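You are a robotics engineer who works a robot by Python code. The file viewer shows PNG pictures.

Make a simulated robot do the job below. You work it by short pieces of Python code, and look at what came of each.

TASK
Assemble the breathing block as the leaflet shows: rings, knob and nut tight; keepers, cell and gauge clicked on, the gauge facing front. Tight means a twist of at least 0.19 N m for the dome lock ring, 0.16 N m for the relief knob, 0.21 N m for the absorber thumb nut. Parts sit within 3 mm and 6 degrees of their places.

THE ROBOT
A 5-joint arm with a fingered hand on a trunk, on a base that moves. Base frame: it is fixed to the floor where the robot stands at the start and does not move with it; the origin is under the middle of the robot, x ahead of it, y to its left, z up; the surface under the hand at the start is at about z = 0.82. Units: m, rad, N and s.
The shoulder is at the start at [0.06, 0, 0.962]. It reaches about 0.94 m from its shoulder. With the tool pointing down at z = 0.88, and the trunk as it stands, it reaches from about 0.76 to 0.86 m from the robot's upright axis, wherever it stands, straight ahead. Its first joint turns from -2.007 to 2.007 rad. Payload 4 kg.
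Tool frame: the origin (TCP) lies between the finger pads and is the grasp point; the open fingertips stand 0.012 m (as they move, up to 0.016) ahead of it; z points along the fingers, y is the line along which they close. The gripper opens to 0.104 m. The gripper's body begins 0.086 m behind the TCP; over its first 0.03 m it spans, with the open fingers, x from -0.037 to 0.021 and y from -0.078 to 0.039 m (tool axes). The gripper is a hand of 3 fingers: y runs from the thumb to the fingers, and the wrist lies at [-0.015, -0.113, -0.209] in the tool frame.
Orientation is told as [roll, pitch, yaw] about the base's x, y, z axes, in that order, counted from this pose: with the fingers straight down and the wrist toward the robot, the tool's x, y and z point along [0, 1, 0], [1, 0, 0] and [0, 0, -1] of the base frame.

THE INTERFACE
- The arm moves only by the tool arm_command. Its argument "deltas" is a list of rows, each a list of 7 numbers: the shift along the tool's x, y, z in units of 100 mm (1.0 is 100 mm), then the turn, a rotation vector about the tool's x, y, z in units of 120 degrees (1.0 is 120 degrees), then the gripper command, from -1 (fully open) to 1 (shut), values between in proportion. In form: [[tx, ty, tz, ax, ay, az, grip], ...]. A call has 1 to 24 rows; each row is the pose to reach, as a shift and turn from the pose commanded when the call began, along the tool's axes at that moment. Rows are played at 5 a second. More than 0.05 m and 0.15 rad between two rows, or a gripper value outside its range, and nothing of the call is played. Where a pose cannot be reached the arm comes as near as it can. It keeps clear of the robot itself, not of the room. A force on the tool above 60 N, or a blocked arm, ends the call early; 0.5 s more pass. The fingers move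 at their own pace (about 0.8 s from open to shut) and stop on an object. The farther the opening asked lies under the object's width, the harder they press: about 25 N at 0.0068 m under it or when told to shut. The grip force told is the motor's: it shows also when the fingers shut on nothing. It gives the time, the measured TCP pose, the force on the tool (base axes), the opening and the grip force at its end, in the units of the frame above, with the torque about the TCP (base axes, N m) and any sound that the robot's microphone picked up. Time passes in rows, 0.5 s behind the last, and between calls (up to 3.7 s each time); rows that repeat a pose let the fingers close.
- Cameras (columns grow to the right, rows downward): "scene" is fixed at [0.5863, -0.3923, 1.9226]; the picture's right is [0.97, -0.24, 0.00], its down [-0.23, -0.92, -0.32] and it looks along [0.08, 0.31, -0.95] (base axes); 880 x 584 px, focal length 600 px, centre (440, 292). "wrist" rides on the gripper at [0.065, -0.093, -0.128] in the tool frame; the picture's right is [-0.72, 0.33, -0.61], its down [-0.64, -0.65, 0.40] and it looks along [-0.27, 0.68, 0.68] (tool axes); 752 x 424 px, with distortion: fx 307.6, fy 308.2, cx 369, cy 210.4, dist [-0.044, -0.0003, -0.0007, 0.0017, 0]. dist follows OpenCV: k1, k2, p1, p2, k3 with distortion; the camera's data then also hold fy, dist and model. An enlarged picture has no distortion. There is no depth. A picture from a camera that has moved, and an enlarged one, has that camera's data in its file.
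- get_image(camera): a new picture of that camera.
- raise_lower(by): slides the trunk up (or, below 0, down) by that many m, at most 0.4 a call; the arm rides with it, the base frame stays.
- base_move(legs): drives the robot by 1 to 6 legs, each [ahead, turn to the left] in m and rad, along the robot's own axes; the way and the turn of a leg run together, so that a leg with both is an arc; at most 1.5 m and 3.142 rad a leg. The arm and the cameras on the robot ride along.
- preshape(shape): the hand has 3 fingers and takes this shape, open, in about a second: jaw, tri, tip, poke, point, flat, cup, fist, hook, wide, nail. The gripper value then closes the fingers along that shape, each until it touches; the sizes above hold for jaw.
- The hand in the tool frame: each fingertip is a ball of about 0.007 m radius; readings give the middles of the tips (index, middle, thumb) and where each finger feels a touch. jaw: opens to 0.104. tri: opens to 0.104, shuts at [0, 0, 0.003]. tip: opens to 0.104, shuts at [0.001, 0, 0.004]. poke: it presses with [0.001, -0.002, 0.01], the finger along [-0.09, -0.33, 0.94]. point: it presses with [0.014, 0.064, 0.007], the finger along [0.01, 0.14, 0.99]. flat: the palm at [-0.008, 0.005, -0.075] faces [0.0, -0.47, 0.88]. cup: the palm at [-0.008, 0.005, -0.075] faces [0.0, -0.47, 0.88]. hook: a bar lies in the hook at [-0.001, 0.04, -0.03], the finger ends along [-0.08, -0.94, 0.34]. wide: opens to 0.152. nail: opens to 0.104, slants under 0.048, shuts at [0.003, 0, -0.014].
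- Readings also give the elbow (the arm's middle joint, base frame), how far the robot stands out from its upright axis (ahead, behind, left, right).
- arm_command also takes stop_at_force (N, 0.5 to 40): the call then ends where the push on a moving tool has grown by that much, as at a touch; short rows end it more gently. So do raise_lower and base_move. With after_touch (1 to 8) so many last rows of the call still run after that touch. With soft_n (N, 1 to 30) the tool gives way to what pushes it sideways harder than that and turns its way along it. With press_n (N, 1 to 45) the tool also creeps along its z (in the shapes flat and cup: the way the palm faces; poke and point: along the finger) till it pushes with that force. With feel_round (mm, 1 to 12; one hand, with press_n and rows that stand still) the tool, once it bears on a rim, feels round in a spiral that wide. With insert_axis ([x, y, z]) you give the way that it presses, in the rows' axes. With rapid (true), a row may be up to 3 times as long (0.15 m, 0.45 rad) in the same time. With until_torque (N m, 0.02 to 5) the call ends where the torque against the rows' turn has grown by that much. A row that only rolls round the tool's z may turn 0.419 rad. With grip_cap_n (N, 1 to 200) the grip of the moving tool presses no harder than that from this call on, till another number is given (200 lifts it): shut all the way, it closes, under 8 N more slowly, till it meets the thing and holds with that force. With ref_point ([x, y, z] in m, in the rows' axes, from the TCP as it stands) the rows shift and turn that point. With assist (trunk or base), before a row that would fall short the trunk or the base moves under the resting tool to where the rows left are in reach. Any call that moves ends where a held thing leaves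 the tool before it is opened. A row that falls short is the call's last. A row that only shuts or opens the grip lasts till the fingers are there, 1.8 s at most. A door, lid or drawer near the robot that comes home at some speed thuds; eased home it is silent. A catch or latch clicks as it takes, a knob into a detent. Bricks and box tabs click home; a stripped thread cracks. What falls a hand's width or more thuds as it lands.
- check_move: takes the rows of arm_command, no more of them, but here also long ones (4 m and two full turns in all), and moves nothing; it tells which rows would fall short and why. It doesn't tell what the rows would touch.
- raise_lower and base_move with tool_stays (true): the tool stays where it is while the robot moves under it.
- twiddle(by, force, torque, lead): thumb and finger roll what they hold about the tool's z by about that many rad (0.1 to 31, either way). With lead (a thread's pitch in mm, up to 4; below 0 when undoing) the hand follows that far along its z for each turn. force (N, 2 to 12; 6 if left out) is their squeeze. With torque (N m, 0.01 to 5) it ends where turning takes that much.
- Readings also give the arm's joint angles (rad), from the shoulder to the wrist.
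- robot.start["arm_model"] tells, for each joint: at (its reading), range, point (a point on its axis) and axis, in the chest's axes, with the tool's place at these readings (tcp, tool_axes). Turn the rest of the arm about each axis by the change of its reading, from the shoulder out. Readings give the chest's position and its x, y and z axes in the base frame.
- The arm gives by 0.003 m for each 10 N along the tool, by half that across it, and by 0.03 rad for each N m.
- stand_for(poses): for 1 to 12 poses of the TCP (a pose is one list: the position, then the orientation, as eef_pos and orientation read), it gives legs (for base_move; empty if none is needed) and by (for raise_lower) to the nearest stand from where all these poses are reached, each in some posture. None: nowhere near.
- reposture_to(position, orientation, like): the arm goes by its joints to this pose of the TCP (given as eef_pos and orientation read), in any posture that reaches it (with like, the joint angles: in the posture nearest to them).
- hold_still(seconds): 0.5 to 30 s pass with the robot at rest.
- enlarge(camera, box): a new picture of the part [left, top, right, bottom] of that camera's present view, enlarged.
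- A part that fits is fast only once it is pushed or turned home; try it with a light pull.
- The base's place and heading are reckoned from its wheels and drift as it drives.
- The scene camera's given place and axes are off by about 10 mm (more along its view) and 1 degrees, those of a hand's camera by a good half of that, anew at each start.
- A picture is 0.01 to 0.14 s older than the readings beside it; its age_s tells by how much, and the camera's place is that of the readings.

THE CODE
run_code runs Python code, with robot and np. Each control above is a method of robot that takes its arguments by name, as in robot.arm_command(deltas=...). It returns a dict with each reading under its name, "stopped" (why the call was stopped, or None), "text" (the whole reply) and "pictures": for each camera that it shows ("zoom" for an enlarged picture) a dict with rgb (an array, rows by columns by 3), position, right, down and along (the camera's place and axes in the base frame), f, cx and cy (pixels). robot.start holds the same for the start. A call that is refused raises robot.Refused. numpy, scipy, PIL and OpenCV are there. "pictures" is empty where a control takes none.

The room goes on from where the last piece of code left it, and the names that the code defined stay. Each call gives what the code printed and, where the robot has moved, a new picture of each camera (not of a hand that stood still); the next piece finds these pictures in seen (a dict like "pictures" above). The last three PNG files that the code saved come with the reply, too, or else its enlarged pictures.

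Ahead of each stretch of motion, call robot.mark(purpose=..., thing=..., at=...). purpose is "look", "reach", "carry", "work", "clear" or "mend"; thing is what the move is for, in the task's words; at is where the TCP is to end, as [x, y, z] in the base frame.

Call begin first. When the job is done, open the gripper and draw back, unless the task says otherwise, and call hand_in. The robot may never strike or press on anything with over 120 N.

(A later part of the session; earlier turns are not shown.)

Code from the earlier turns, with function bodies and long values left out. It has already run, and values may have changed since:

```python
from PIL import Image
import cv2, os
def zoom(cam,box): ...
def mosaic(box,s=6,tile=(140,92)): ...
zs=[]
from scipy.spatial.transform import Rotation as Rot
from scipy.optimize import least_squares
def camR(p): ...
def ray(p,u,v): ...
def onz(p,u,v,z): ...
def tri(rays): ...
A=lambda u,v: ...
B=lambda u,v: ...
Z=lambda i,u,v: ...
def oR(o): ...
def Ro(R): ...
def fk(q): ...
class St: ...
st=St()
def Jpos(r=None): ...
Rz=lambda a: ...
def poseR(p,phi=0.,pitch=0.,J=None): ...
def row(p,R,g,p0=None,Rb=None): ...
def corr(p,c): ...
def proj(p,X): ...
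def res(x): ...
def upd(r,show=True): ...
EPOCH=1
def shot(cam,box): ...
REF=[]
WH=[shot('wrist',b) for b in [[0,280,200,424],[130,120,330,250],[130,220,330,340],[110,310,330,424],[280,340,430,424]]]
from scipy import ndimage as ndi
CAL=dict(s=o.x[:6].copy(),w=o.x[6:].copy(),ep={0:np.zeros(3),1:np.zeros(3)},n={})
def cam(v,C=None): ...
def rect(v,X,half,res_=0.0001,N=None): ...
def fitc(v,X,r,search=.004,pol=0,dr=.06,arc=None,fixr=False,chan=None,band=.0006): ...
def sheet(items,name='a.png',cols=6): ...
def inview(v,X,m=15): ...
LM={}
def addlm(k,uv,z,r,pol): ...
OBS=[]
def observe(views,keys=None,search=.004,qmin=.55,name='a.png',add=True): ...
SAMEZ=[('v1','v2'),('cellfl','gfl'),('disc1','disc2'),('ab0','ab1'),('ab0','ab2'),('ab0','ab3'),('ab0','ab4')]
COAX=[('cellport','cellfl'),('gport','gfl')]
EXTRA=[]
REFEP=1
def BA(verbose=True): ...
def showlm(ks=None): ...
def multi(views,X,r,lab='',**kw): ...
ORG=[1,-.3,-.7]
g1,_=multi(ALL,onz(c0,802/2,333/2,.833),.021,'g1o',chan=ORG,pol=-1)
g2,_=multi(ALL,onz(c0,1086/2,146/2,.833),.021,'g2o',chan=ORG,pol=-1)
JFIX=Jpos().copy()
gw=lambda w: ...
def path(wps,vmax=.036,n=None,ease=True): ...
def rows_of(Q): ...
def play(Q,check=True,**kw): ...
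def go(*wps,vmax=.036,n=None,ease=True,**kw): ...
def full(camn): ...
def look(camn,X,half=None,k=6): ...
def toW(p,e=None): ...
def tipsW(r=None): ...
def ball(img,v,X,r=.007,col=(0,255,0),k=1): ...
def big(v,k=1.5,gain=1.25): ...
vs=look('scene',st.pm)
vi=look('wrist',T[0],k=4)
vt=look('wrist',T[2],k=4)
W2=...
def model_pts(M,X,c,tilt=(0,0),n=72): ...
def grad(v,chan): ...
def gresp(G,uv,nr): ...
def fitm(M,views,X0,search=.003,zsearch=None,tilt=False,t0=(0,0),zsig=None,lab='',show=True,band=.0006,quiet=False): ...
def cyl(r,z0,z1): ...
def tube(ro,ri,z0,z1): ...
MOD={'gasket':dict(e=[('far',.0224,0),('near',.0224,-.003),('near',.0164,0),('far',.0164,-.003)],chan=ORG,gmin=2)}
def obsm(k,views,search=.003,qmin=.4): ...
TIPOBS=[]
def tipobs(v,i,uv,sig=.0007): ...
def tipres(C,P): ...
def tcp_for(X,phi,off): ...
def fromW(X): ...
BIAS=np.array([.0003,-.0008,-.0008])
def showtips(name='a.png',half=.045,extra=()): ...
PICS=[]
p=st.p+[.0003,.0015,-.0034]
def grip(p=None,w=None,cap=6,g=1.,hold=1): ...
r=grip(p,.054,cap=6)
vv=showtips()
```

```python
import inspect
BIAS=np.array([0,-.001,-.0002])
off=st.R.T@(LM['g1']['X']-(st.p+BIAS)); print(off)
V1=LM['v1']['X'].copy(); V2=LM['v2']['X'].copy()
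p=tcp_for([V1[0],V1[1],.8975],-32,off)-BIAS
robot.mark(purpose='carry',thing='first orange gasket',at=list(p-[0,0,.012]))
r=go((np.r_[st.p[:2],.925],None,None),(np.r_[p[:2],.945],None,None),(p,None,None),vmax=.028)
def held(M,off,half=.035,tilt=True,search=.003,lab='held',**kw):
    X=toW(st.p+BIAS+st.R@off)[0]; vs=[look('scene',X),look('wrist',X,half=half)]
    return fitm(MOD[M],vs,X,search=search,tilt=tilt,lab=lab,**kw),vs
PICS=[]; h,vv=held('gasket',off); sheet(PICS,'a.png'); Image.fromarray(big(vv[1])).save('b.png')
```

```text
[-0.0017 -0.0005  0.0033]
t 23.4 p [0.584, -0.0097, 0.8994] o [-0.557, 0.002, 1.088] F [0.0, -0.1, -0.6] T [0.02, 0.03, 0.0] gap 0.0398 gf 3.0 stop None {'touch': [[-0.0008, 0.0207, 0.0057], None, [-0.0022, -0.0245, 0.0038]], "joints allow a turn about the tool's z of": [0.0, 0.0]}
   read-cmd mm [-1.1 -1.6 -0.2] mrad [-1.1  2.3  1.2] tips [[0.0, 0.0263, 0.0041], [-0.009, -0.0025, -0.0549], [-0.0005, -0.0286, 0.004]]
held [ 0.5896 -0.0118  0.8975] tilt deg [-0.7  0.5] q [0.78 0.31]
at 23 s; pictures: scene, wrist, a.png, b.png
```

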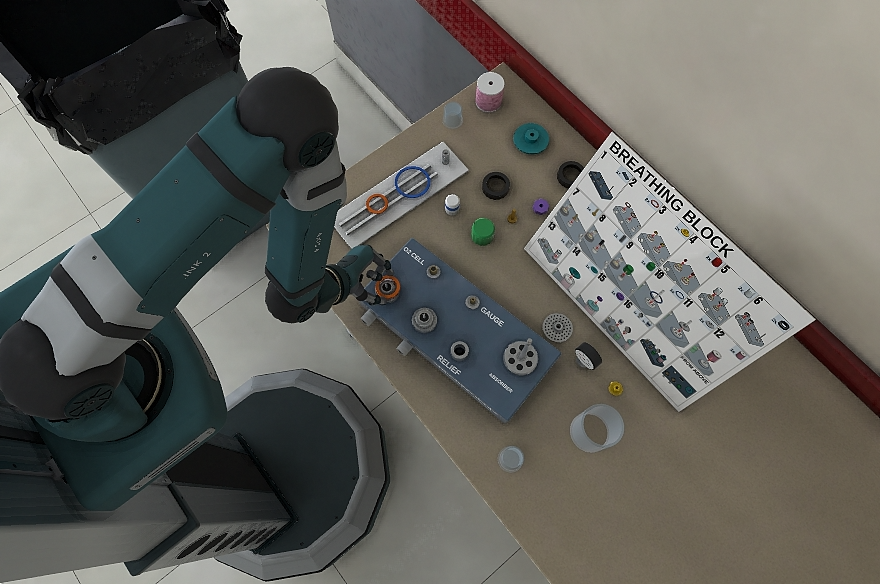

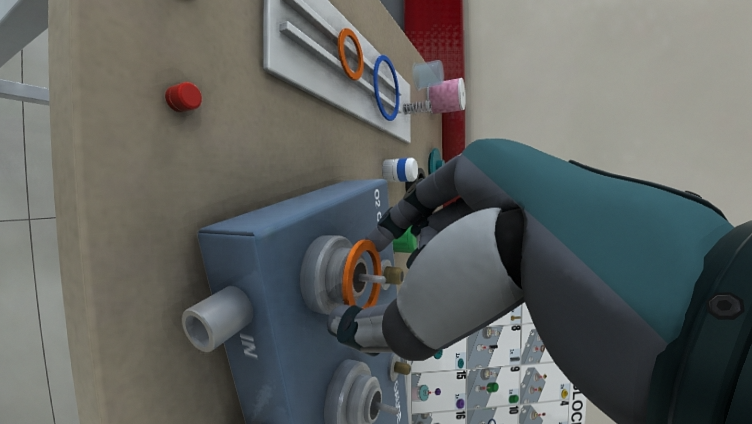

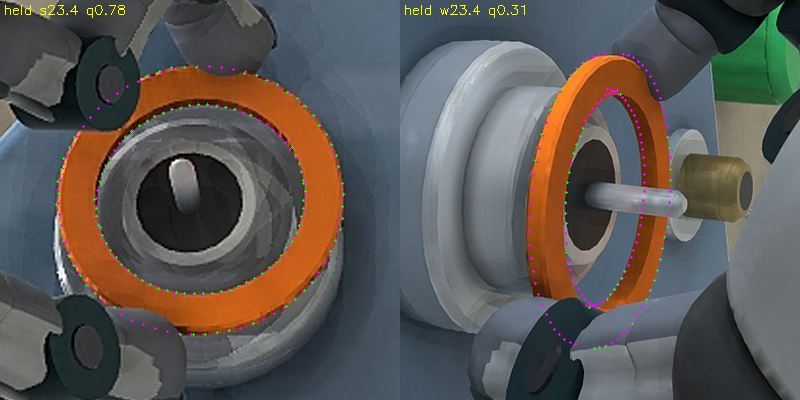

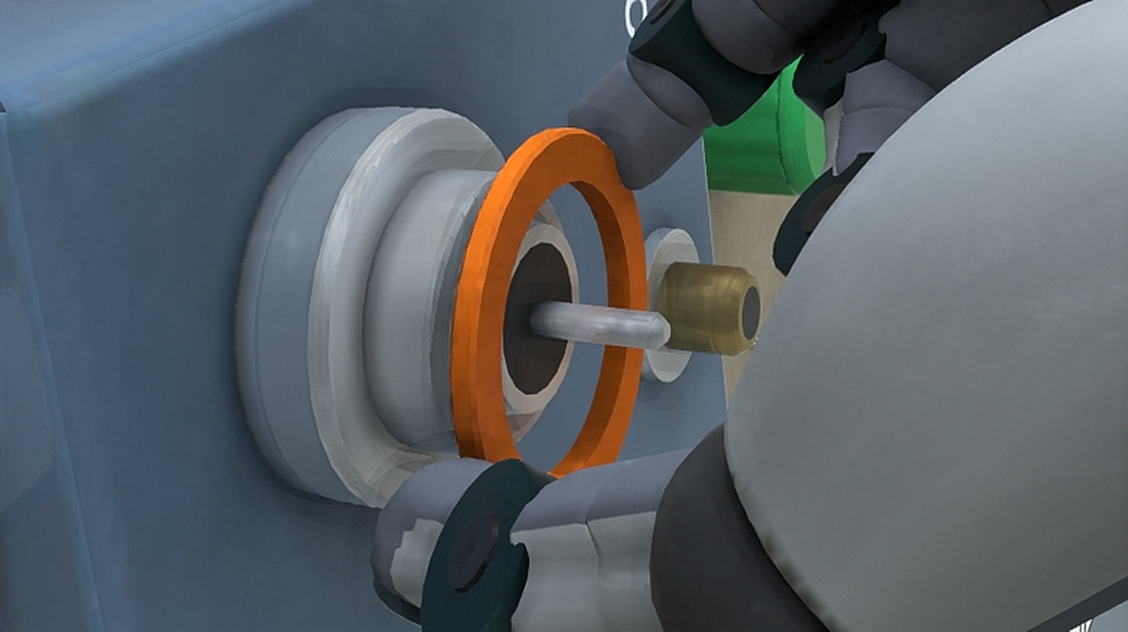

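```python
for k,L in LM.items():
    rs_=[m['r'] for m in OBS if m['k']==k and 'r' in m]
    if rs_: L['r']=float(np.median(rs_)); MOD['c_'+k]=dict(e=[('all',L['r'],0)],gmin=1.5); L['M']='c_'+k
NSIG=[.001,.002]
def reg(keys,search=.003,qmin=.45,views=()):
    """fix this stop's wrist pose on fixed landmarks"""
    t=st.r['t']; ms=[]
    for k in keys:
        L=LM[k]; v=look('wrist',L['X'],half=max(.02,(L.get('r') or .02)*2))
        if v is None or not inview(v,L['X'],20): continue
        m=fitm(MOD[L['M']],[v],L['X'],search=search,lab=k,quiet=True)
        if m['q'][0]>qmin: ms.append(dict(k=k,v=v,uv=m['uv'][0],sig=.00015))
    def f(n):
        C=dict(CAL); C['n']={t:n}; out=[n[:3]/NSIG[0],n[3:]/NSIG[1]]
        for m in ms:
            c=cam(m['v'],C); X=LM[m['k']]['X']; out.append((proj(c,X)[0]-m['uv'])*np.linalg.norm(X-c['position'])/c['f']/.00015)
        return np.concatenate(out)
    o_=least_squares(f,np.zeros(6),loss='cauchy',f_scale=2,x_scale=.001); CAL['n'][t]=o_.x
    e=o_.fun[6:].reshape(-1,2); print('reg',np.round(o_.x*1e3,1),[(m['k'],np.round(np.linalg.norm(x)*.15,2)) for m,x in zip(ms,e)])
    OBS.extend(m for m,x in zip(ms,e) if np.linalg.norm(x)<6)
    print('  true-cmd mm',np.round((st.pm+o_.x[:3]-st.p)*1e3,1))
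PICS=[]; reg(['v1','v2','cellport','gport','cellfl'],search=.004)
MOD['gasket']=dict(e=[('far',.0222,0),('near',.0222,-.0028),('near',.0165,0),('far',.0165,-.0028)],gmin=2)
h=fitm(MOD['gasket'],vv,h['X'],tilt=True,lab='held'); print(h['X']-V1); sheet(PICS,'a.png',cols=4)
```

```text
reg [ 1.4  1.1 -0.7  0.3  0.4  0.6] [('v1', np.float64(0.16)), ('v2', np.float64(0.11)), ('cellport', np.float64(0.21)), ('gport', np.float64(1.12)), ('cellfl', np.float64(0.09))]
  true-cmd mm [ 0.2 -0.5 -0.8]
held [ 0.5896 -0.0116  0.8975] tilt deg [-0.6  0.9] q [0.79 0.77]
[ 0.0018 -0.0006  0.0034]
at 23 s; pictures: a.png
```

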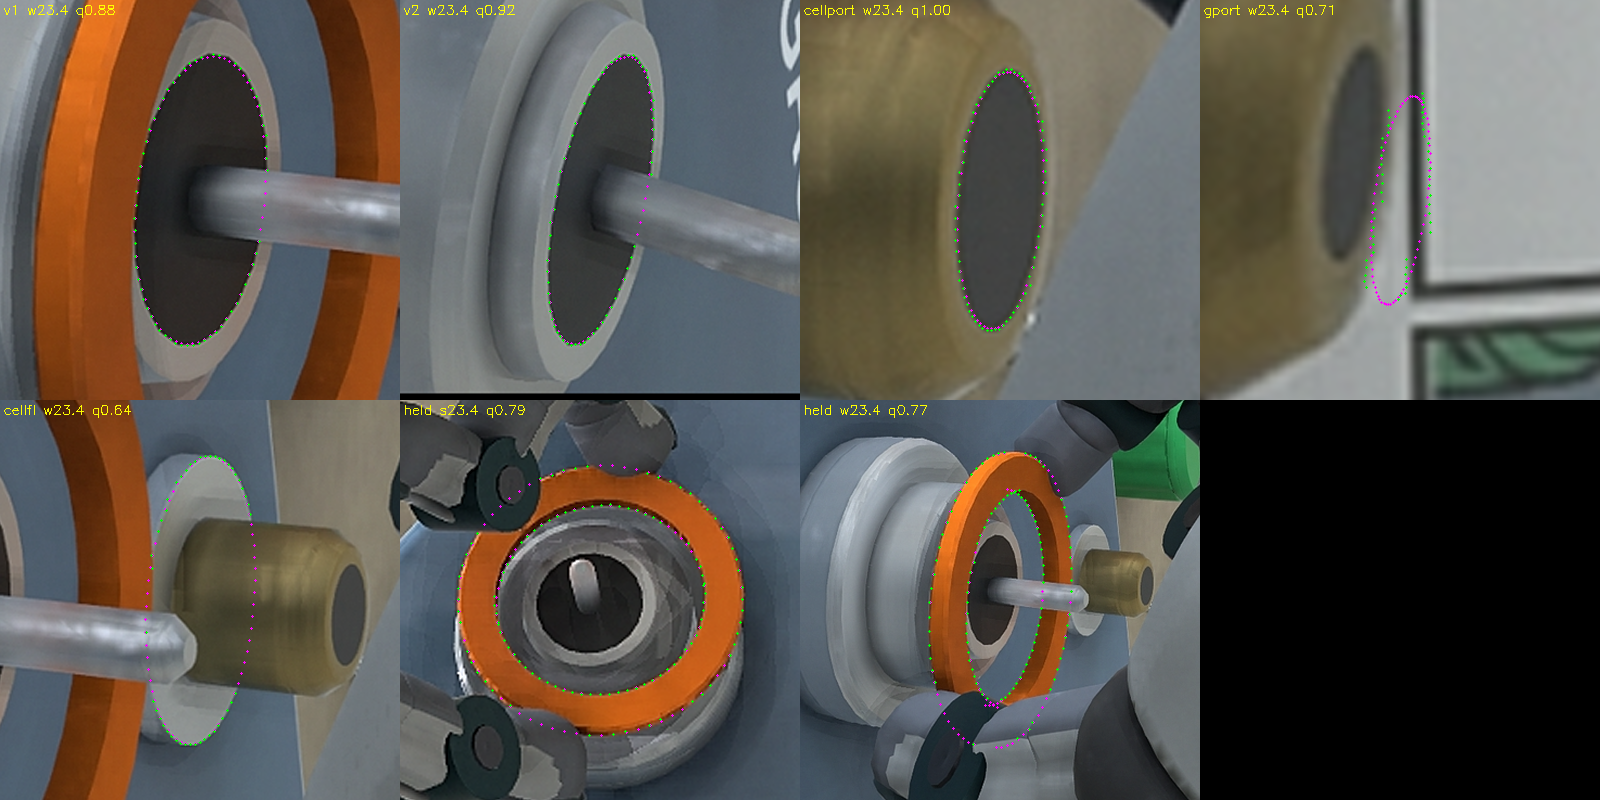

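```python
d=V1-h['X']; p=st.p+[d[0],d[1],0]
Q=[(p+[0,0,-.001],st.phi,st.g),(p+[0,0,-.003],st.phi,st.g)]+[(p+[0,0,-z],st.phi,st.g) for z in(.006,.009,.011,.012)]
r=play(Q,stop_at_force=3)
off=st.R.T@(h['X']-(p-[d[0],d[1],0]+BIAS))
PICS=[]; reg(['v1','v2','cellport']); PICS=[]; h2,vv=held('gasket',off); print(h2['X']-V1); sheet(PICS,'a.png')
```

```text
t 25.1 p [0.5827, -0.0078, 0.8867] o [-0.554, 0.001, 1.088] F [-1.4, -0.1, 0.4] T [-0.02, -0.01, 0.01] gap 0.0388 gf 3.3 stop None {'touch': [[-0.0011, 0.0217, 0.0057], None, [-0.0027, -0.023, 0.0046]], "joints allow a turn about the tool's z of": [0.0, 0.0]}
   read-cmd mm [-0.6 -0.3 -0.9] mrad [ 1.2  4.5 -2.4] tips [[0.0, 0.0263, 0.0041], [-0.0094, -0.0027, -0.0567], [-0.0005, -0.0286, 0.004]]
reg [ 1.2 -0.7  0.1 -0.  -0.   0.6] [('v1', np.float64(0.06)), ('v2', np.float64(0.04))]
  true-cmd mm [ 0.6 -1.  -0.7]
held [ 0.5884 -0.0107  0.8846] tilt deg [0.1 0.9] q [0.63 0.42]
[ 0.0007  0.0003 -0.0095]
at 25 s; pictures: scene, wrist, a.png
```

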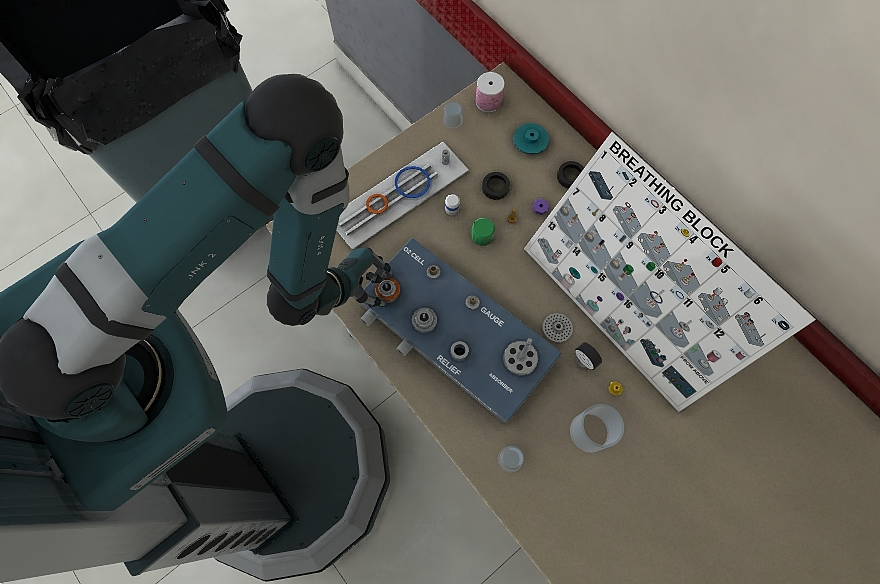

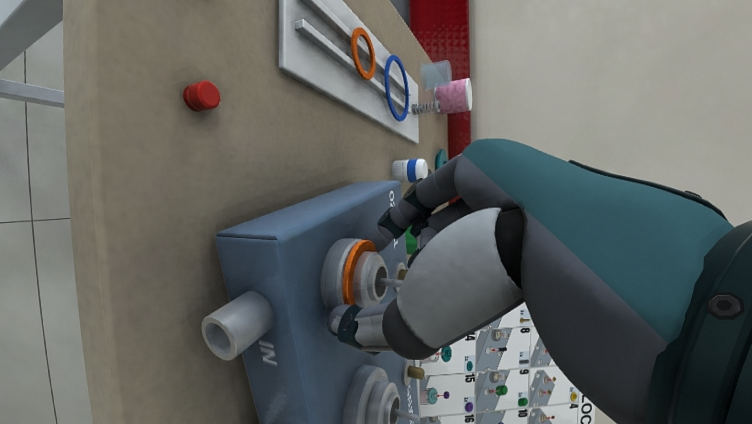

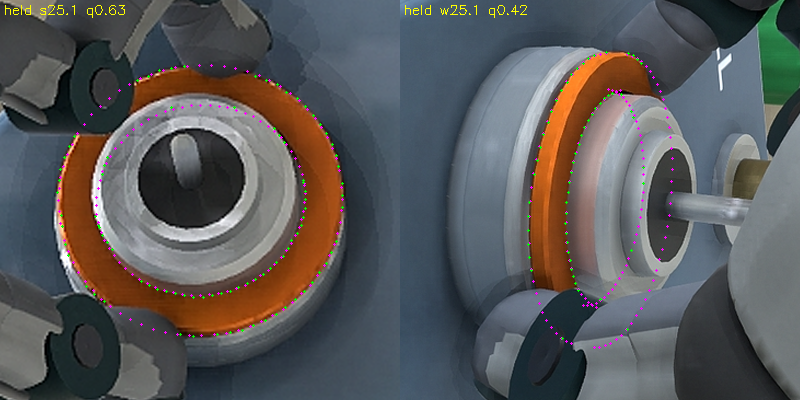

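```python
BIAS=np.array([.0004,-.0008,-.0007])
robot.mark(purpose='clear',thing='first orange gasket',at=list(st.p+[0,0,.05]))
def release(w,n=2,**kw): return play([(st.p,st.phi,gw(w))]*n,**kw)
r=release(.060,2)
p=tcp_for(LM['g2']['X']+[0,0,-.0014],-32,[0,0,.0042])-BIAS
robot.mark(purpose='reach',thing='second orange gasket',at=list(p))
r=go((np.r_[st.p[:2],.945],None,None),(np.r_[p[:2],.92],None,None),(p,None,gw(.060)),vmax=.028)
vv=showtips(); PICS=[]; reg(['g2','disc1']); print(tipsW(),LM['g2']['X'])
v=look('scene',V1); h=fitm(MOD['gasket'],[v],np.r_[V1[:2],.8832],lab='g1 placed'); print(h['X']-V1); sheet(PICS,'b.png')
```

```text
t 26.5 p [0.5827, -0.0077, 0.8867] o [-0.554, 0.001, 1.088] F [0.1, -0.1, 0.2] T [-0.01, -0.03, -0.01] gap 0.0621 gf 0.0 stop None {'mean force': [-0.16, -0.09, -0.13], "joints allow a turn about the tool's z of": [0.0, 0.0]}
   read-cmd mm [-0.6 -0.2 -0.9] mrad [ 1.2  4.5 -2.4] tips [[-0.0002, 0.0364, 0.0037], [-0.0093, -0.0028, -0.0488], [-0.0001, -0.0381, 0.0032]]
t 29.7 p [0.6065, 0.1951, 0.8388] o [-0.56, 0.0, 1.421] F [-0.6, -0.1, 0.3] T [-0.02, -0.02, -0.01] gap 0.0615 gf 0.1 stop None {"joints allow a turn about the tool's z of": [0.0, 0.0]}
   read-cmd mm [-1.   0.6 -0.4] mrad [-0.2 -1.5 -2.2] tips [[-0.0002, 0.0364, 0.0037], [-0.0091, -0.0038, -0.0474], [-0.0001, -0.0381, 0.0032]]
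reg [-0.5  0.7 -0.2  0.   0.   0. ] [('g2', np.float64(0.02))]
  true-cmd mm [-1.4  1.3 -0.6]
[[0.614  0.2308 0.8358]
 [0.5887 0.1939 0.8838]
 [0.6026 0.1572 0.8361]] [0.6101 0.1934 0.8363]
g1 placed [ 0.5882 -0.0105  0.8832] tilt deg [0. 0.] q [0.76]
[ 0.0005  0.0005 -0.0109]
at 30 s; pictures: scene, wrist, a.png, b.png
```

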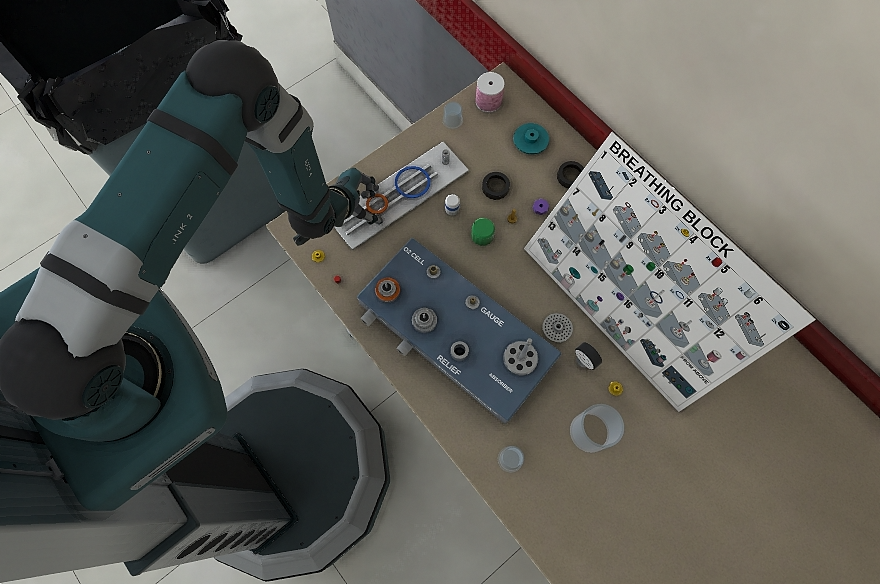

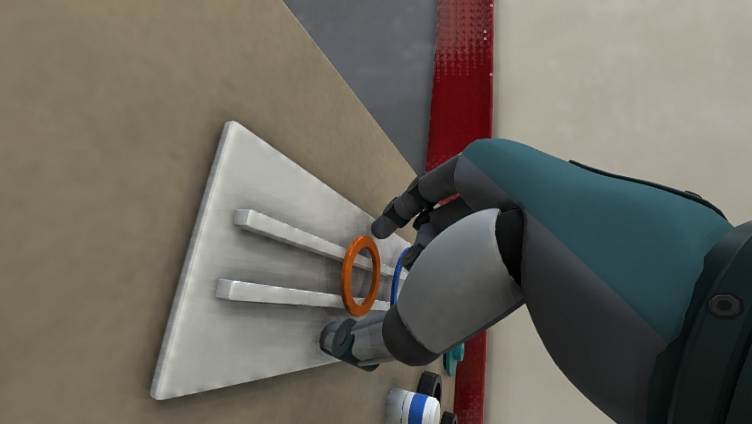

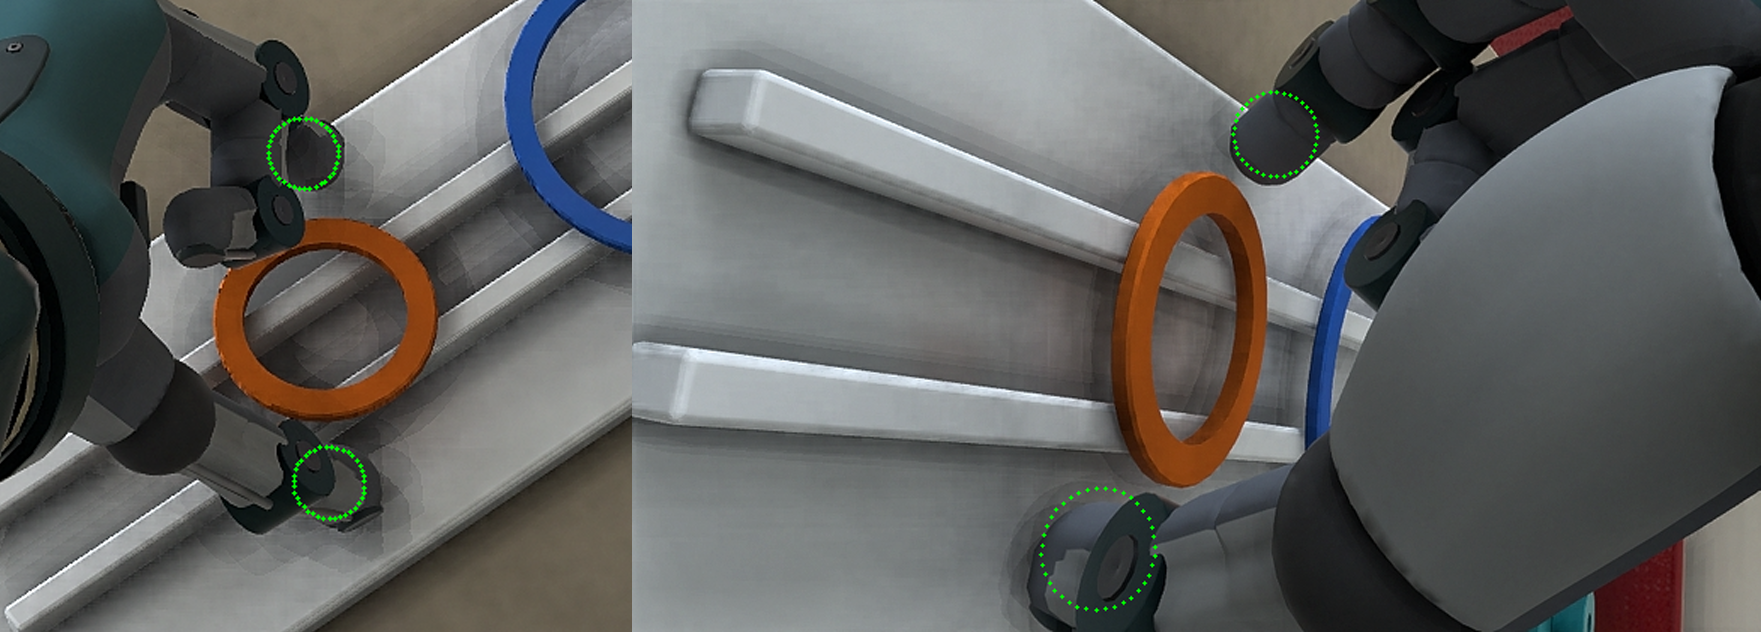

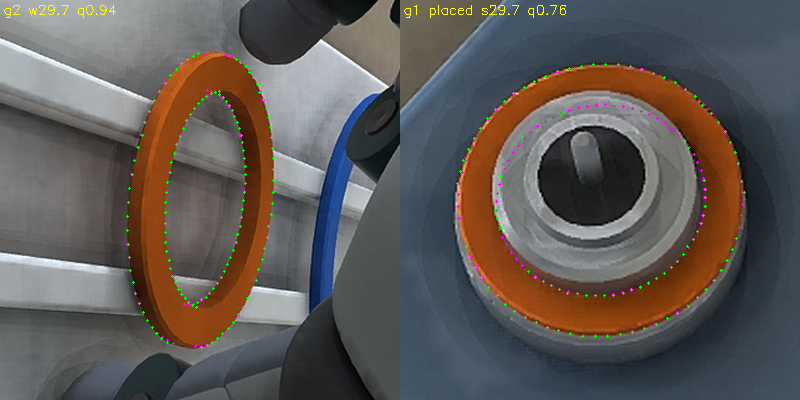

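```python
r=grip(cap=6)
off=st.R.T@(LM['g2']['X']-(st.pm+CAL['n'][29.7][:3])); print(off)
p=tcp_for([V2[0],V2[1],.8975],-32,off)-BIAS
robot.mark(purpose='carry',thing='second orange gasket',at=list(p-[0,0,.012]))
r=go((np.r_[st.p[:2],.925],None,None),(np.r_[p[:2],.945],None,None),(p,None,None),vmax=.03)
PICS=[]; reg(['v2','cellport','gfl','relief'][:3]); h,vv=held('gasket',off); print(h['X']-V2); sheet(PICS,'a.png',cols=5)
```

```text
t 31.4 p [0.6064, 0.1951, 0.8392] o [-0.56, 0.0, 1.421] F [-0.5, -0.3, 0.1] T [0.01, -0.02, -0.01] gap 0.0397 gf 6.0 stop None {'mean force': [-0.03, -0.12, 0.08], 'touch': [[0.0012, 0.02, 0.0025], None, [-0.001, -0.0241, 0.0028]], "joints allow a turn about the tool's z of": [0.0, 0.0]}
   read-cmd mm [-1.1  0.6  0. ] mrad [-0.2 -1.5 -2.2] tips [[0.0004, 0.0246, 0.0036], [-0.009, -0.0033, -0.0524], [-0.0002, -0.03, 0.0027]]
[-0.0023 -0.0018  0.0046]
t 34.9 p [0.6371, -0.0799, 0.9006] o [-0.56, -0.001, 0.867] F [0.1, 0.2, -0.9] T [0.0, -0.03, 0.0] gap 0.0382 gf 6.7 stop None {'touch': [[0.0006, 0.0205, 0.0041], None, [-0.001, -0.0241, 0.0035]], "joints allow a turn about the tool's z of": [0.0, 0.0]}
   read-cmd mm [ 0.3 -0.6 -0.3] mrad [-0.2 -1.8 -1.4] tips [[0.0004, 0.0246, 0.0036], [-0.0087, -0.0024, -0.0594], [-0.0002, -0.03, 0.0027]]
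reg [ 2.4  1.4 -0.2  0.5 -0.8 -0.5] [('v2', np.float64(0.08)), ('cellport', np.float64(0.08)), ('gfl', np.float64(0.04))]
  true-cmd mm [ 2.7  0.8 -0.5]
held [ 0.6389 -0.0822  0.8976] tilt deg [-0.   0.1] q [0.7  0.77]
[-0.0005  0.0021  0.0036]
at 35 s; pictures: scene, wrist, a.png
```

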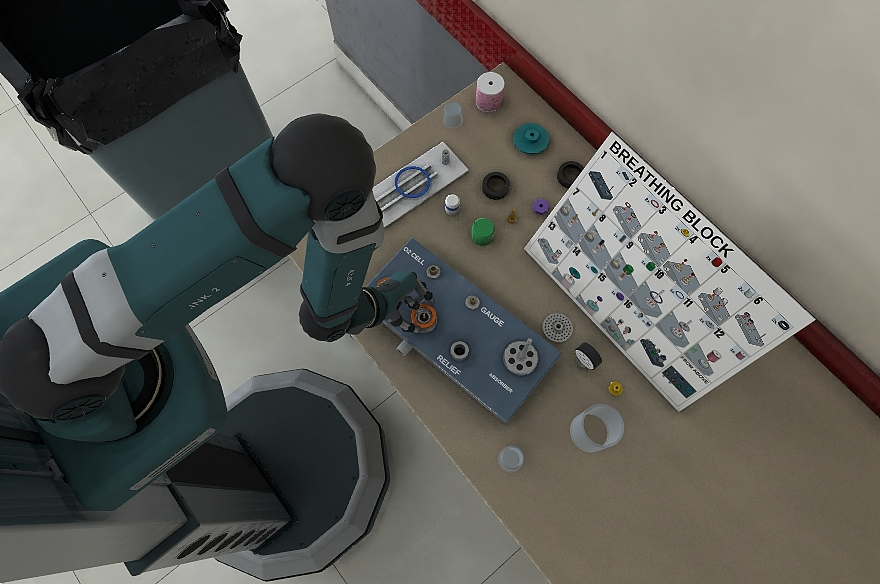

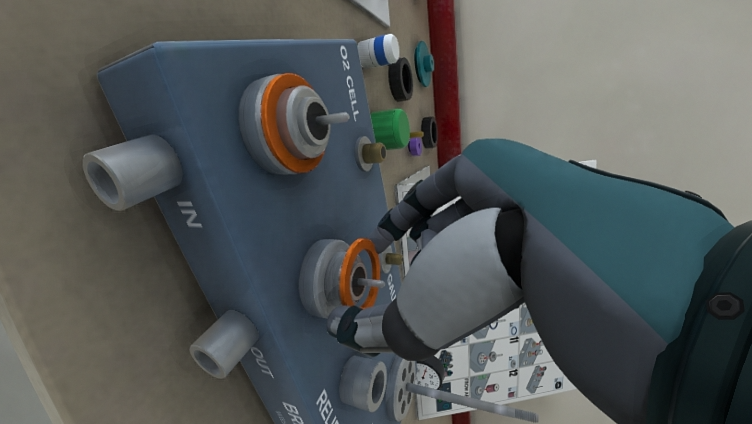

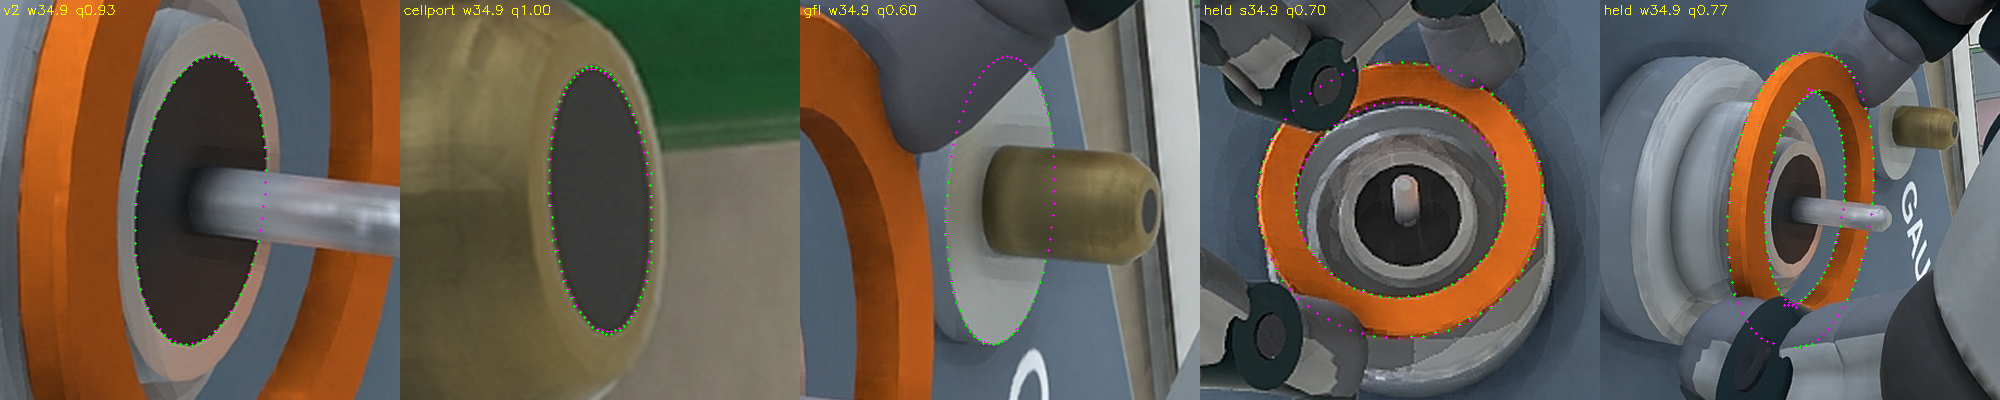

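```python
PICS=[]
hh=fitm(MOD['gasket'],[look('scene',V1),look('wrist',V1,half=.04)],np.r_[V1[:2],.8832],tilt=True,lab='g1 placed'); print(hh['X']-V1)
AB=np.mean([LM[k]['X'] for k in('ab1','ab4')]+[LM[k]['X'] for k in('ab0','ab3')],0); print(AB)
vrod=look('wrist',AB+[0,0,.06],k=3); Image.fromarray(big(vrod)).save('b.png'); vrel=look('wrist',LM['relief']['X'],k=5)
obsm('relief',[vrel],search=.005); sheet(PICS,'a.png')
def lower(d,zs,f=3,**kw):
    p=st.p+[d[0],d[1],0]
    return play([(p+[0,0,-z],st.phi,st.g) for z in zs],stop_at_force=f,**kw)
r=lower(V2-h['X'],[.001,.003,.006,.009,.011,.0125])
PICS=[]; reg(['v2','v1','cellport']); PICS=[]; h2,vv=held('gasket',off); print(h2['X']-V2); sheet(PICS,'c.png')
```

```text
g1 placed [ 0.5881 -0.0107  0.884 ] tilt deg [0.2 0.1] q [0.22 0.65]
[ 0.0004  0.0003 -0.01  ]
[ 0.7881 -0.1966  0.8793]
t 36.4 p [0.6366, -0.082, 0.8884] o [-0.558, -0.002, 0.861] F [0.1, 0.7, 0.4] T [-0.01, 0.0, -0.03] gap 0.0379 gf 5.4 stop None {'touch': [[-0.0004, 0.02, 0.0047], None, [-0.0016, -0.0243, 0.003]], "joints allow a turn about the tool's z of": [0.0, 0.0]}
   read-cmd mm [-0.7 -0.7  0. ] mrad [ 1.8 -0.9 -2.1] tips [[0.0004, 0.0246, 0.0036], [-0.0087, -0.0024, -0.0594], [-0.002, -0.0295, 0.0032]]
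reg [ 2.1  1.2 -0.2  0.7 -0.6  0.1] [('v2', np.float64(0.08)), ('v1', np.float64(0.06)), ('cellport', np.float64(0.07))]
  true-cmd mm [ 1.3  0.6 -0.2]
held [ 0.639  -0.084   0.8859] tilt deg [-0.7 -0.2] q [0.45 0.46]
[-0.0004  0.0003 -0.0081]
at 36 s; pictures: scene, wrist, b.png, a.png, c.png
```

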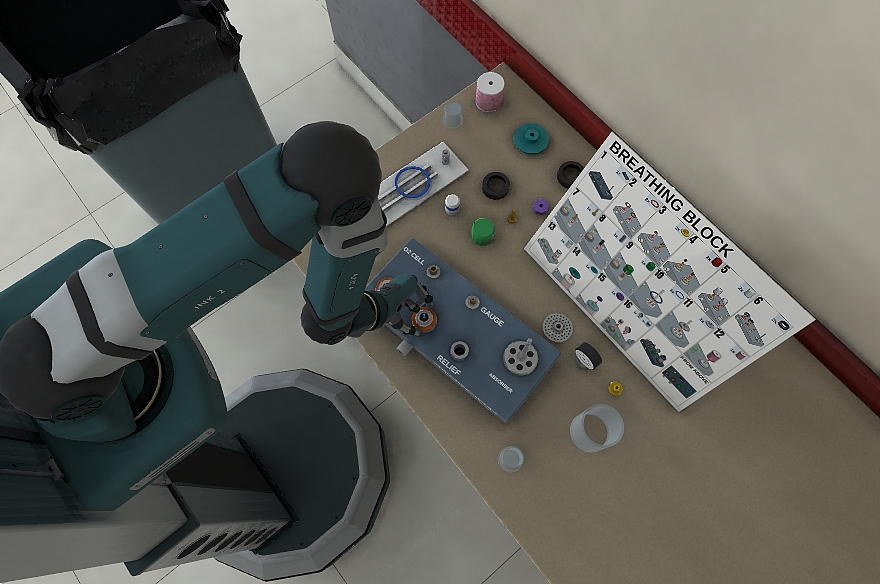

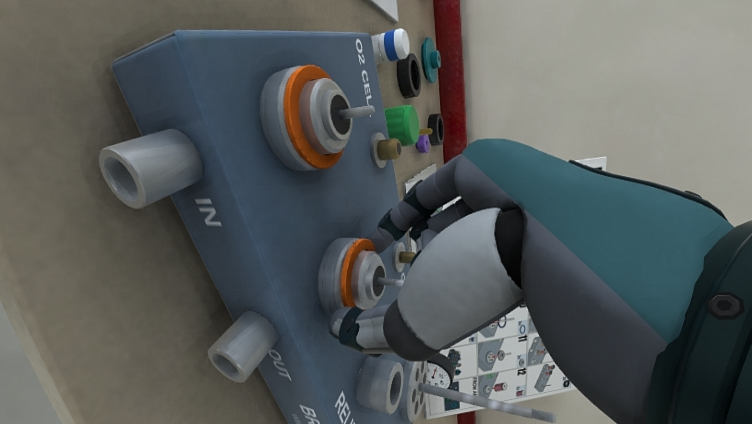

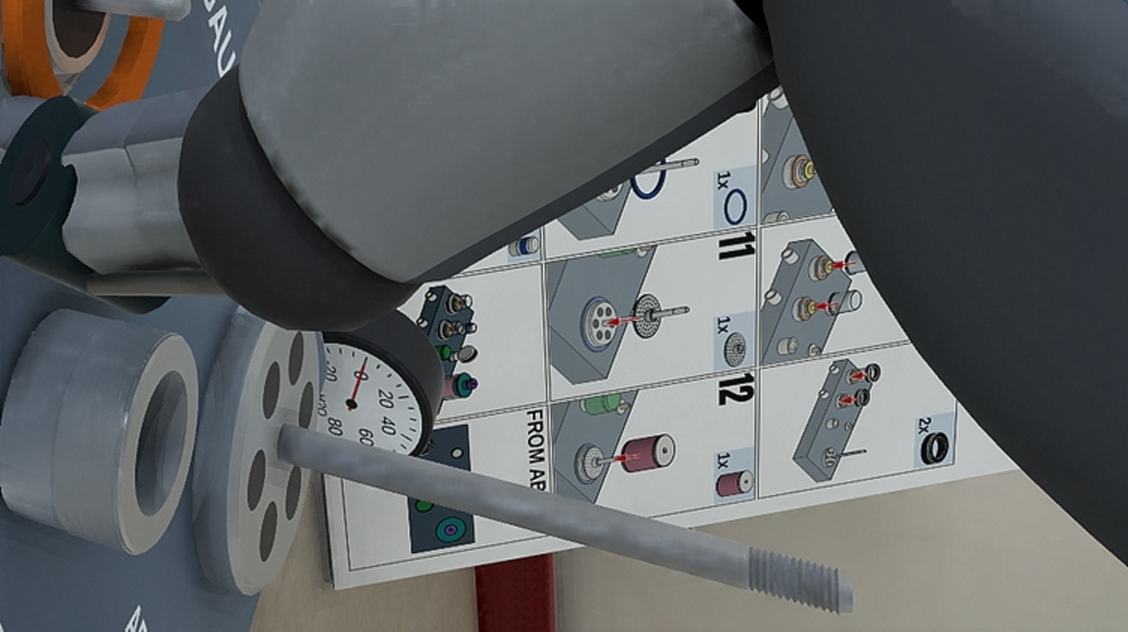

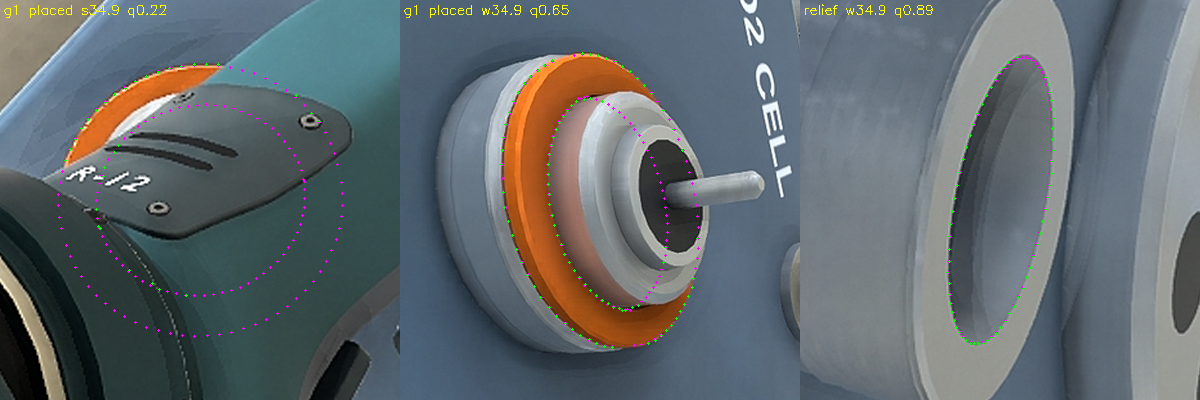

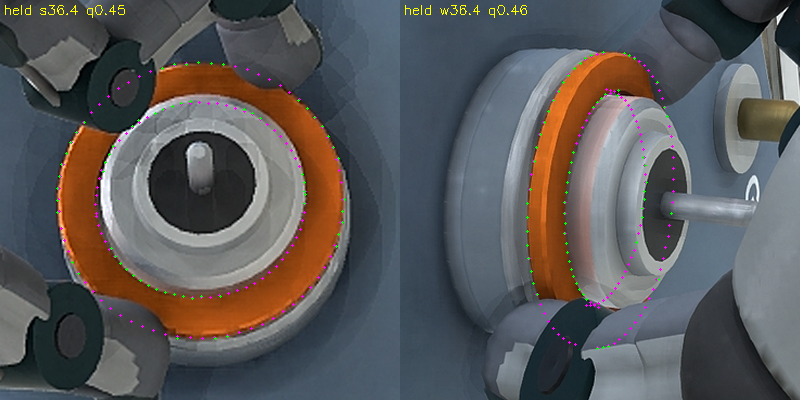

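```python
src=inspect.getsource(BA) if False else None
import types
def BA(verbose=False):
    ks=sorted({m['k'] for m in OBS}); eps=[e for e in CAL['ep'] if e!=REFEP]
    ts=sorted({m['v']['t'] for m in OBS if m['v']['cam']=='wrist'})
    x0=np.r_[CAL['s'],CAL['w'],np.concatenate([CAL['ep'][e] for e in eps]),np.concatenate([CAL['n'].get(t,np.zeros(6)) for t in ts]),np.concatenate([LM[k]['X'] for k in ks])]
    def un(x):
        C=dict(s=x[:6],w=x[6:12],ep={REFEP:np.zeros(3)},n={}); i=12
        for e in eps: C['ep'][e]=x[i:i+3]; i+=3
        for t in ts: C['n'][t]=x[i:i+6]; i+=6
        return C,dict(zip(ks,x[i:].reshape(-1,3)))
    groups={}
    for m in OBS: groups.setdefault((m['v']['cam'],m['v']['t'] if m['v']['cam']=='wrist' else 0),[]).append(m)
    G=[(g[0]['v'],g,np.array([[(m['uv'][0]-m['v']['cx'])/m['v']['f'],(m['uv'][1]-m['v']['cy'])/m['v']['f'],1] for m in g]),np.array([m.get('sig',.00015) for m in g])) for g in groups.values()]
    def f(x):
        C,P=un(x); out=[]
        for v,g,d,sg in G:
            c=cam(v,C); R=np.array([c['right'],c['down'],c['along']]).T
            Y=(np.array([P[m['k']] for m in g])-c['position'])@R
            out.append(((Y[:,:2]-d[:,:2]*Y[:,2:])/(sg*np.linalg.norm(d,axis=1))[:,None]).ravel())
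        out.append([(P[a][2]-P[b][2])/.0001 for a,b in SAMEZ if a in P and b in P])
        for a,b in COAX:
            if a in P and b in P: out.append((P[a]-P[b])[:2]/.0001)
        out+=[C['s'][:3]/.01,C['s'][3:]/.012,C['w'][:3]/.004,C['w'][3:]/.007]
        for e in eps: out.append(C['ep'][e]/[.01,.01,.02])
        for t in ts: out+=[C['n'][t][:3]/NSIG[0],C['n'][t][3:]/NSIG[1]]
        out.append([(P[k][2]-LM[k]['X'][2])/.05 for k in ks])
        for fn in EXTRA: out.append(fn(C,P))
        return np.concatenate(out)
    o_=least_squares(f,x0,loss='soft_l1',x_scale=.001,max_nfev=8)
    C,P=un(o_.x); CAL.update(s=C['s'].copy(),w=C['w'].copy()); CAL['ep'].update(C['ep']); CAL['n'].update(C['n'])
    cov=np.linalg.inv(o_.jac.T@o_.jac); sd=np.sqrt(np.diag(cov)); SC,SP=un(sd)
    for k in ks: LM[k]['X']=P[k].copy(); LM[k]['sd']=SP[k]
    i=0
    for v,g,d,sg in G:
        e=o_.fun[i:i+2*len(g)].reshape(-1,2); i+=2*len(g)
        if verbose: print(v['cam'],v['t'],len(g),'rms',np.sqrt((e**2).mean()).round(2),[(m['k'],np.round(x,1)) for m,x in zip(g,e) if np.abs(x).max()>3],np.round(C['n'].get(v['t'],np.zeros(6))*1e3,1) if v['cam']=='wrist' else '')
    print('s',np.round(CAL['s']*1e3,1),'w',np.round(CAL['w']*1e3,1),'sd',np.round(SC['w']*1e3,1),'ep',CAL['ep'])
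import time; t0=time.time(); BA(True); print(time.time()-t0); showlm(['v1','v2','disc1','disc2','relief','cellport','cellfl','gport','m_keeper','m_pin1'])
def side(v,X,half,zr,name=None,res_=.00005):
    """picture resampled on the upright plane through X that faces the camera, with a mm grid"""
    c=cam(v); d=np.array(X)-c['position']; e1=np.cross(d,[0,0,1]); e1/=np.linalg.norm(e1)
    xs=np.arange(-half,half,res_); zz=np.arange(zr[1],zr[0],-res_); gx,gz=np.meshgrid(xs,zz)
    P=np.r_[X[:2],0]+gx.reshape(-1,1)*e1+gz.reshape(-1,1)*[0,0,1]; uv=proj(c,P).reshape(gx.shape+(2,)).astype(np.float32)
    im=cv2.remap(np.clip(v['rgb']*1.3,0,255).astype(np.uint8),uv[...,0],uv[...,1],cv2.INTER_CUBIC)
    stp=1 if res_<.00008 else 5
    for z in range(int(np.ceil(zr[0]*1e3)),int(zr[1]*1e3)+1):
        if z%stp: continue
        y=int((zr[1]-z/1e3)/res_); cv2.line(im,(len(xs)//2-(8 if z%5==0 else 3),y),(len(xs)//2+(8 if z%5==0 else 3),y),(0,255,255),1)
        if z%(5 if stp==1 else 10)==0: cv2.putText(im,str(z),(2,y+4),0,.45,(0,255,255),1); cv2.line(im,(35,y),(50,y),(0,255,255),1)
    for x in range(-int(half*1e3),int(half*1e3)+1):
        if x%stp==0: u=int((x/1e3+half)/res_); cv2.line(im,(u,0),(u,14 if x%(5 if stp==1 else 10)==0 else 6),(0,255,255),1)
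    return im
vd=[m['v'] for m in OBS if m['k']=='disc1' and m['v']['t']==18.8][0]
vp=look('wrist',LM['v1']['X']+[0,0,.005],k=6)
Image.fromarray(np.hstack([side(vd,LM['disc1']['X'],.018,(.802,.842)),side(vp,LM['v1']['X'],.025,(.875,.915))[:800]][0:1]+[cv2.resize(side(vp,LM['v1']['X'],.025,(.875,.915)),(1000,side(vd,LM['disc1']['X'],.018,(.802,.842)).shape[0]))])).save('a.png')
```

```text
scene 11.6 31 rms 0.13 [] 
wrist 0.0 17 rms 0.21 [] [-0.4  0.1  0.4  0.1  1.1 -0.2]
wrist 11.6 14 rms 0.22 [] [-0.7  0.2  0.5 -0.4 -0.4  0.3]
wrist 15.6 7 rms 0.21 [] [-0.6  0.  -0.2  0.5  0.4 -0.9]
wrist 18.8 2 rms 0.07 [] [ 0.1 -1.1  0.   0.  -0.1  0.2]
wrist 23.4 4 rms 0.26 [] [ 0.3  0.6 -0.4 -0.5 -0.1 -0. ]
wrist 25.1 2 rms 0.09 [] [ 0.4 -1.2  0.4  0.   0.   0.2]
wrist 29.7 1 rms 0.06 [] [-0.4  0.4 -0.3  0.   0.   0. ]
wrist 34.9 4 rms 0.18 [] [ 1.7  1.  -0.  -0.  -0.5  0.2]
wrist 36.4 3 rms 0.19 [] [1.1 0.7 0.1 0.4 0.2 0.2]
s [ 0.8 12.5 -4.7 19.7  4.6 14.8] w [-0.5 -3.3 -2.7 -9.9 -2.9 -2. ] sd [0.7 0.9 1.  3.7 1.9 2.4] ep {0: array([-0.0014, -0.0023,  0.0023]), 1: array([0., 0., 0.])}
5.387273073196411
v1 [ 0.5875 -0.011   0.8941] [1.1 0.8 0.9]
v2 [ 0.6391 -0.0845  0.8941] [1.3 0.8 0.9]
disc1 [0.4708 0.1165 0.8293] [1.  1.  1.1]
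disc2 [ 0.9506 -0.2864  0.8293] [2.2 1.7 1.1]
relief [ 0.685  -0.1582  0.8909] [1.5 0.9 1. ]
cellport [0.6798 0.0052 0.8863] [1.1 0.8 0.9]
cellfl [0.6798 0.0052 0.8722] [1.1 0.8 1. ]
gport [ 0.7343 -0.0723  0.8863] [1.3 1.  1. ]
m_keeper [0.4983 0.0559 0.8293] [1.4 1.6 3.9]
m_pin1 [ 0.5876 -0.0111  0.9088] [1.5 1.2 2.3]
at 36 s; pictures: a.png
```

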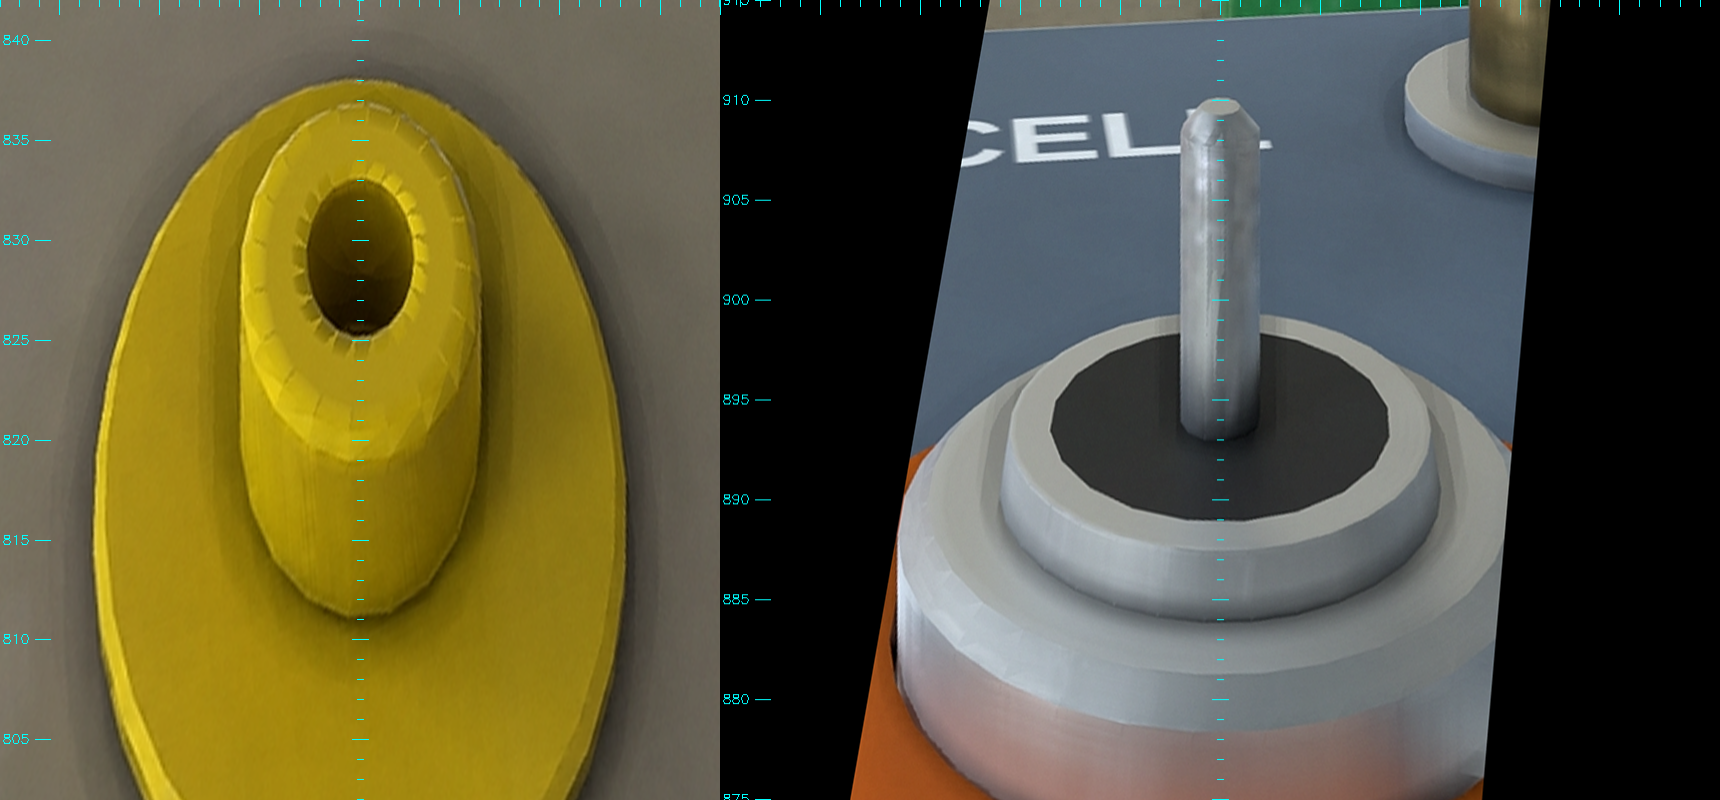

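```python
MOD['disc']=dict(e=[('all',.0026,0),('far',.0058,-.0004),('side',.006,-.008,-.001),('near',.006,-.0082),('far',.0128,-.0084),('near',.0128,-.0101)],gmin=1.5)
PICS=[]; fitm(MOD['disc'],[vd,REF[0],W2[2]],LM['disc1']['X'],search=.001,lab='disc'); sheet(PICS,'b.png')
V1=LM['v1']['X'].copy(); V2=LM['v2']['X'].copy()
robot.mark(purpose='clear',thing='second orange gasket',at=list(st.p+[0,0,.05]))
r=release(.060,2)
BIAS=np.array([-.0005,0,-.0003])
p=tcp_for(LM['disc1']['X']+[0,0,.0003],-18,[0,-.0005,.0038])-BIAS
robot.mark(purpose='reach',thing='first yellow valve disc',at=list(p))
r=go((np.r_[st.p[:2],.95],None,None),(np.r_[.55,.03,.95],-24,gw(.045)),(np.r_[p[:2],.90],-18,gw(.034)),(p+[0,0,.0],-18,gw(.032)),vmax=.03)
vv=showtips(half=.03); PICS=[]; reg(['disc1']); print(tipsW()+CAL['n'][st.r['t']][:3],LM['disc1']['X'])
```

```text
disc [0.4708 0.1166 0.8294] tilt deg [ 0. -0.] q [0.78 0.71 0.79]
t 37.7 p [0.6368, -0.0819, 0.8886] o [-0.558, -0.003, 0.861] F [-0.4, 0.5, 0.6] T [0.02, 0.0, 0.0] gap 0.0621 gf 0.1 stop None {'mean force': [0.03, 0.21, 0.27], "joints allow a turn about the tool's z of": [0.0, 0.0]}
   read-cmd mm [-0.5 -0.6  0.2] mrad [ 2.6 -1.6 -2.1] tips [[0.0002, 0.0369, 0.0042], [-0.0097, -0.0035, -0.0482], [0.0003, -0.0387, 0.0031]]
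t 41.2 p [0.47, 0.1169, 0.8333] o [-0.311, 0.001, 1.294] F [-0.6, -1.2, 0.4] T [0.01, -0.01, 0.0] gap 0.0308 gf 0.0 stop None {"joints allow a turn about the tool's z of": [0.0, 0.0]}
   read-cmd mm [-0.3 -0.4 -0.2] mrad [-0.1  3.3 -1.1] tips [[0.0004, 0.0221, 0.0039], [-0.0094, -0.0039, -0.0471], [-0.0003, -0.0242, 0.0033]]
reg [0. 0. 0. 0. 0. 0.] []
  true-cmd mm [-0.3 -0.4 -0.2]
[[0.4768 0.1379 0.8294]
 [0.4637 0.1147 0.881 ]
 [0.4646 0.0933 0.8303]] [0.4708 0.1165 0.8293]
at 41 s; pictures: scene, wrist, b.png, a.png
```

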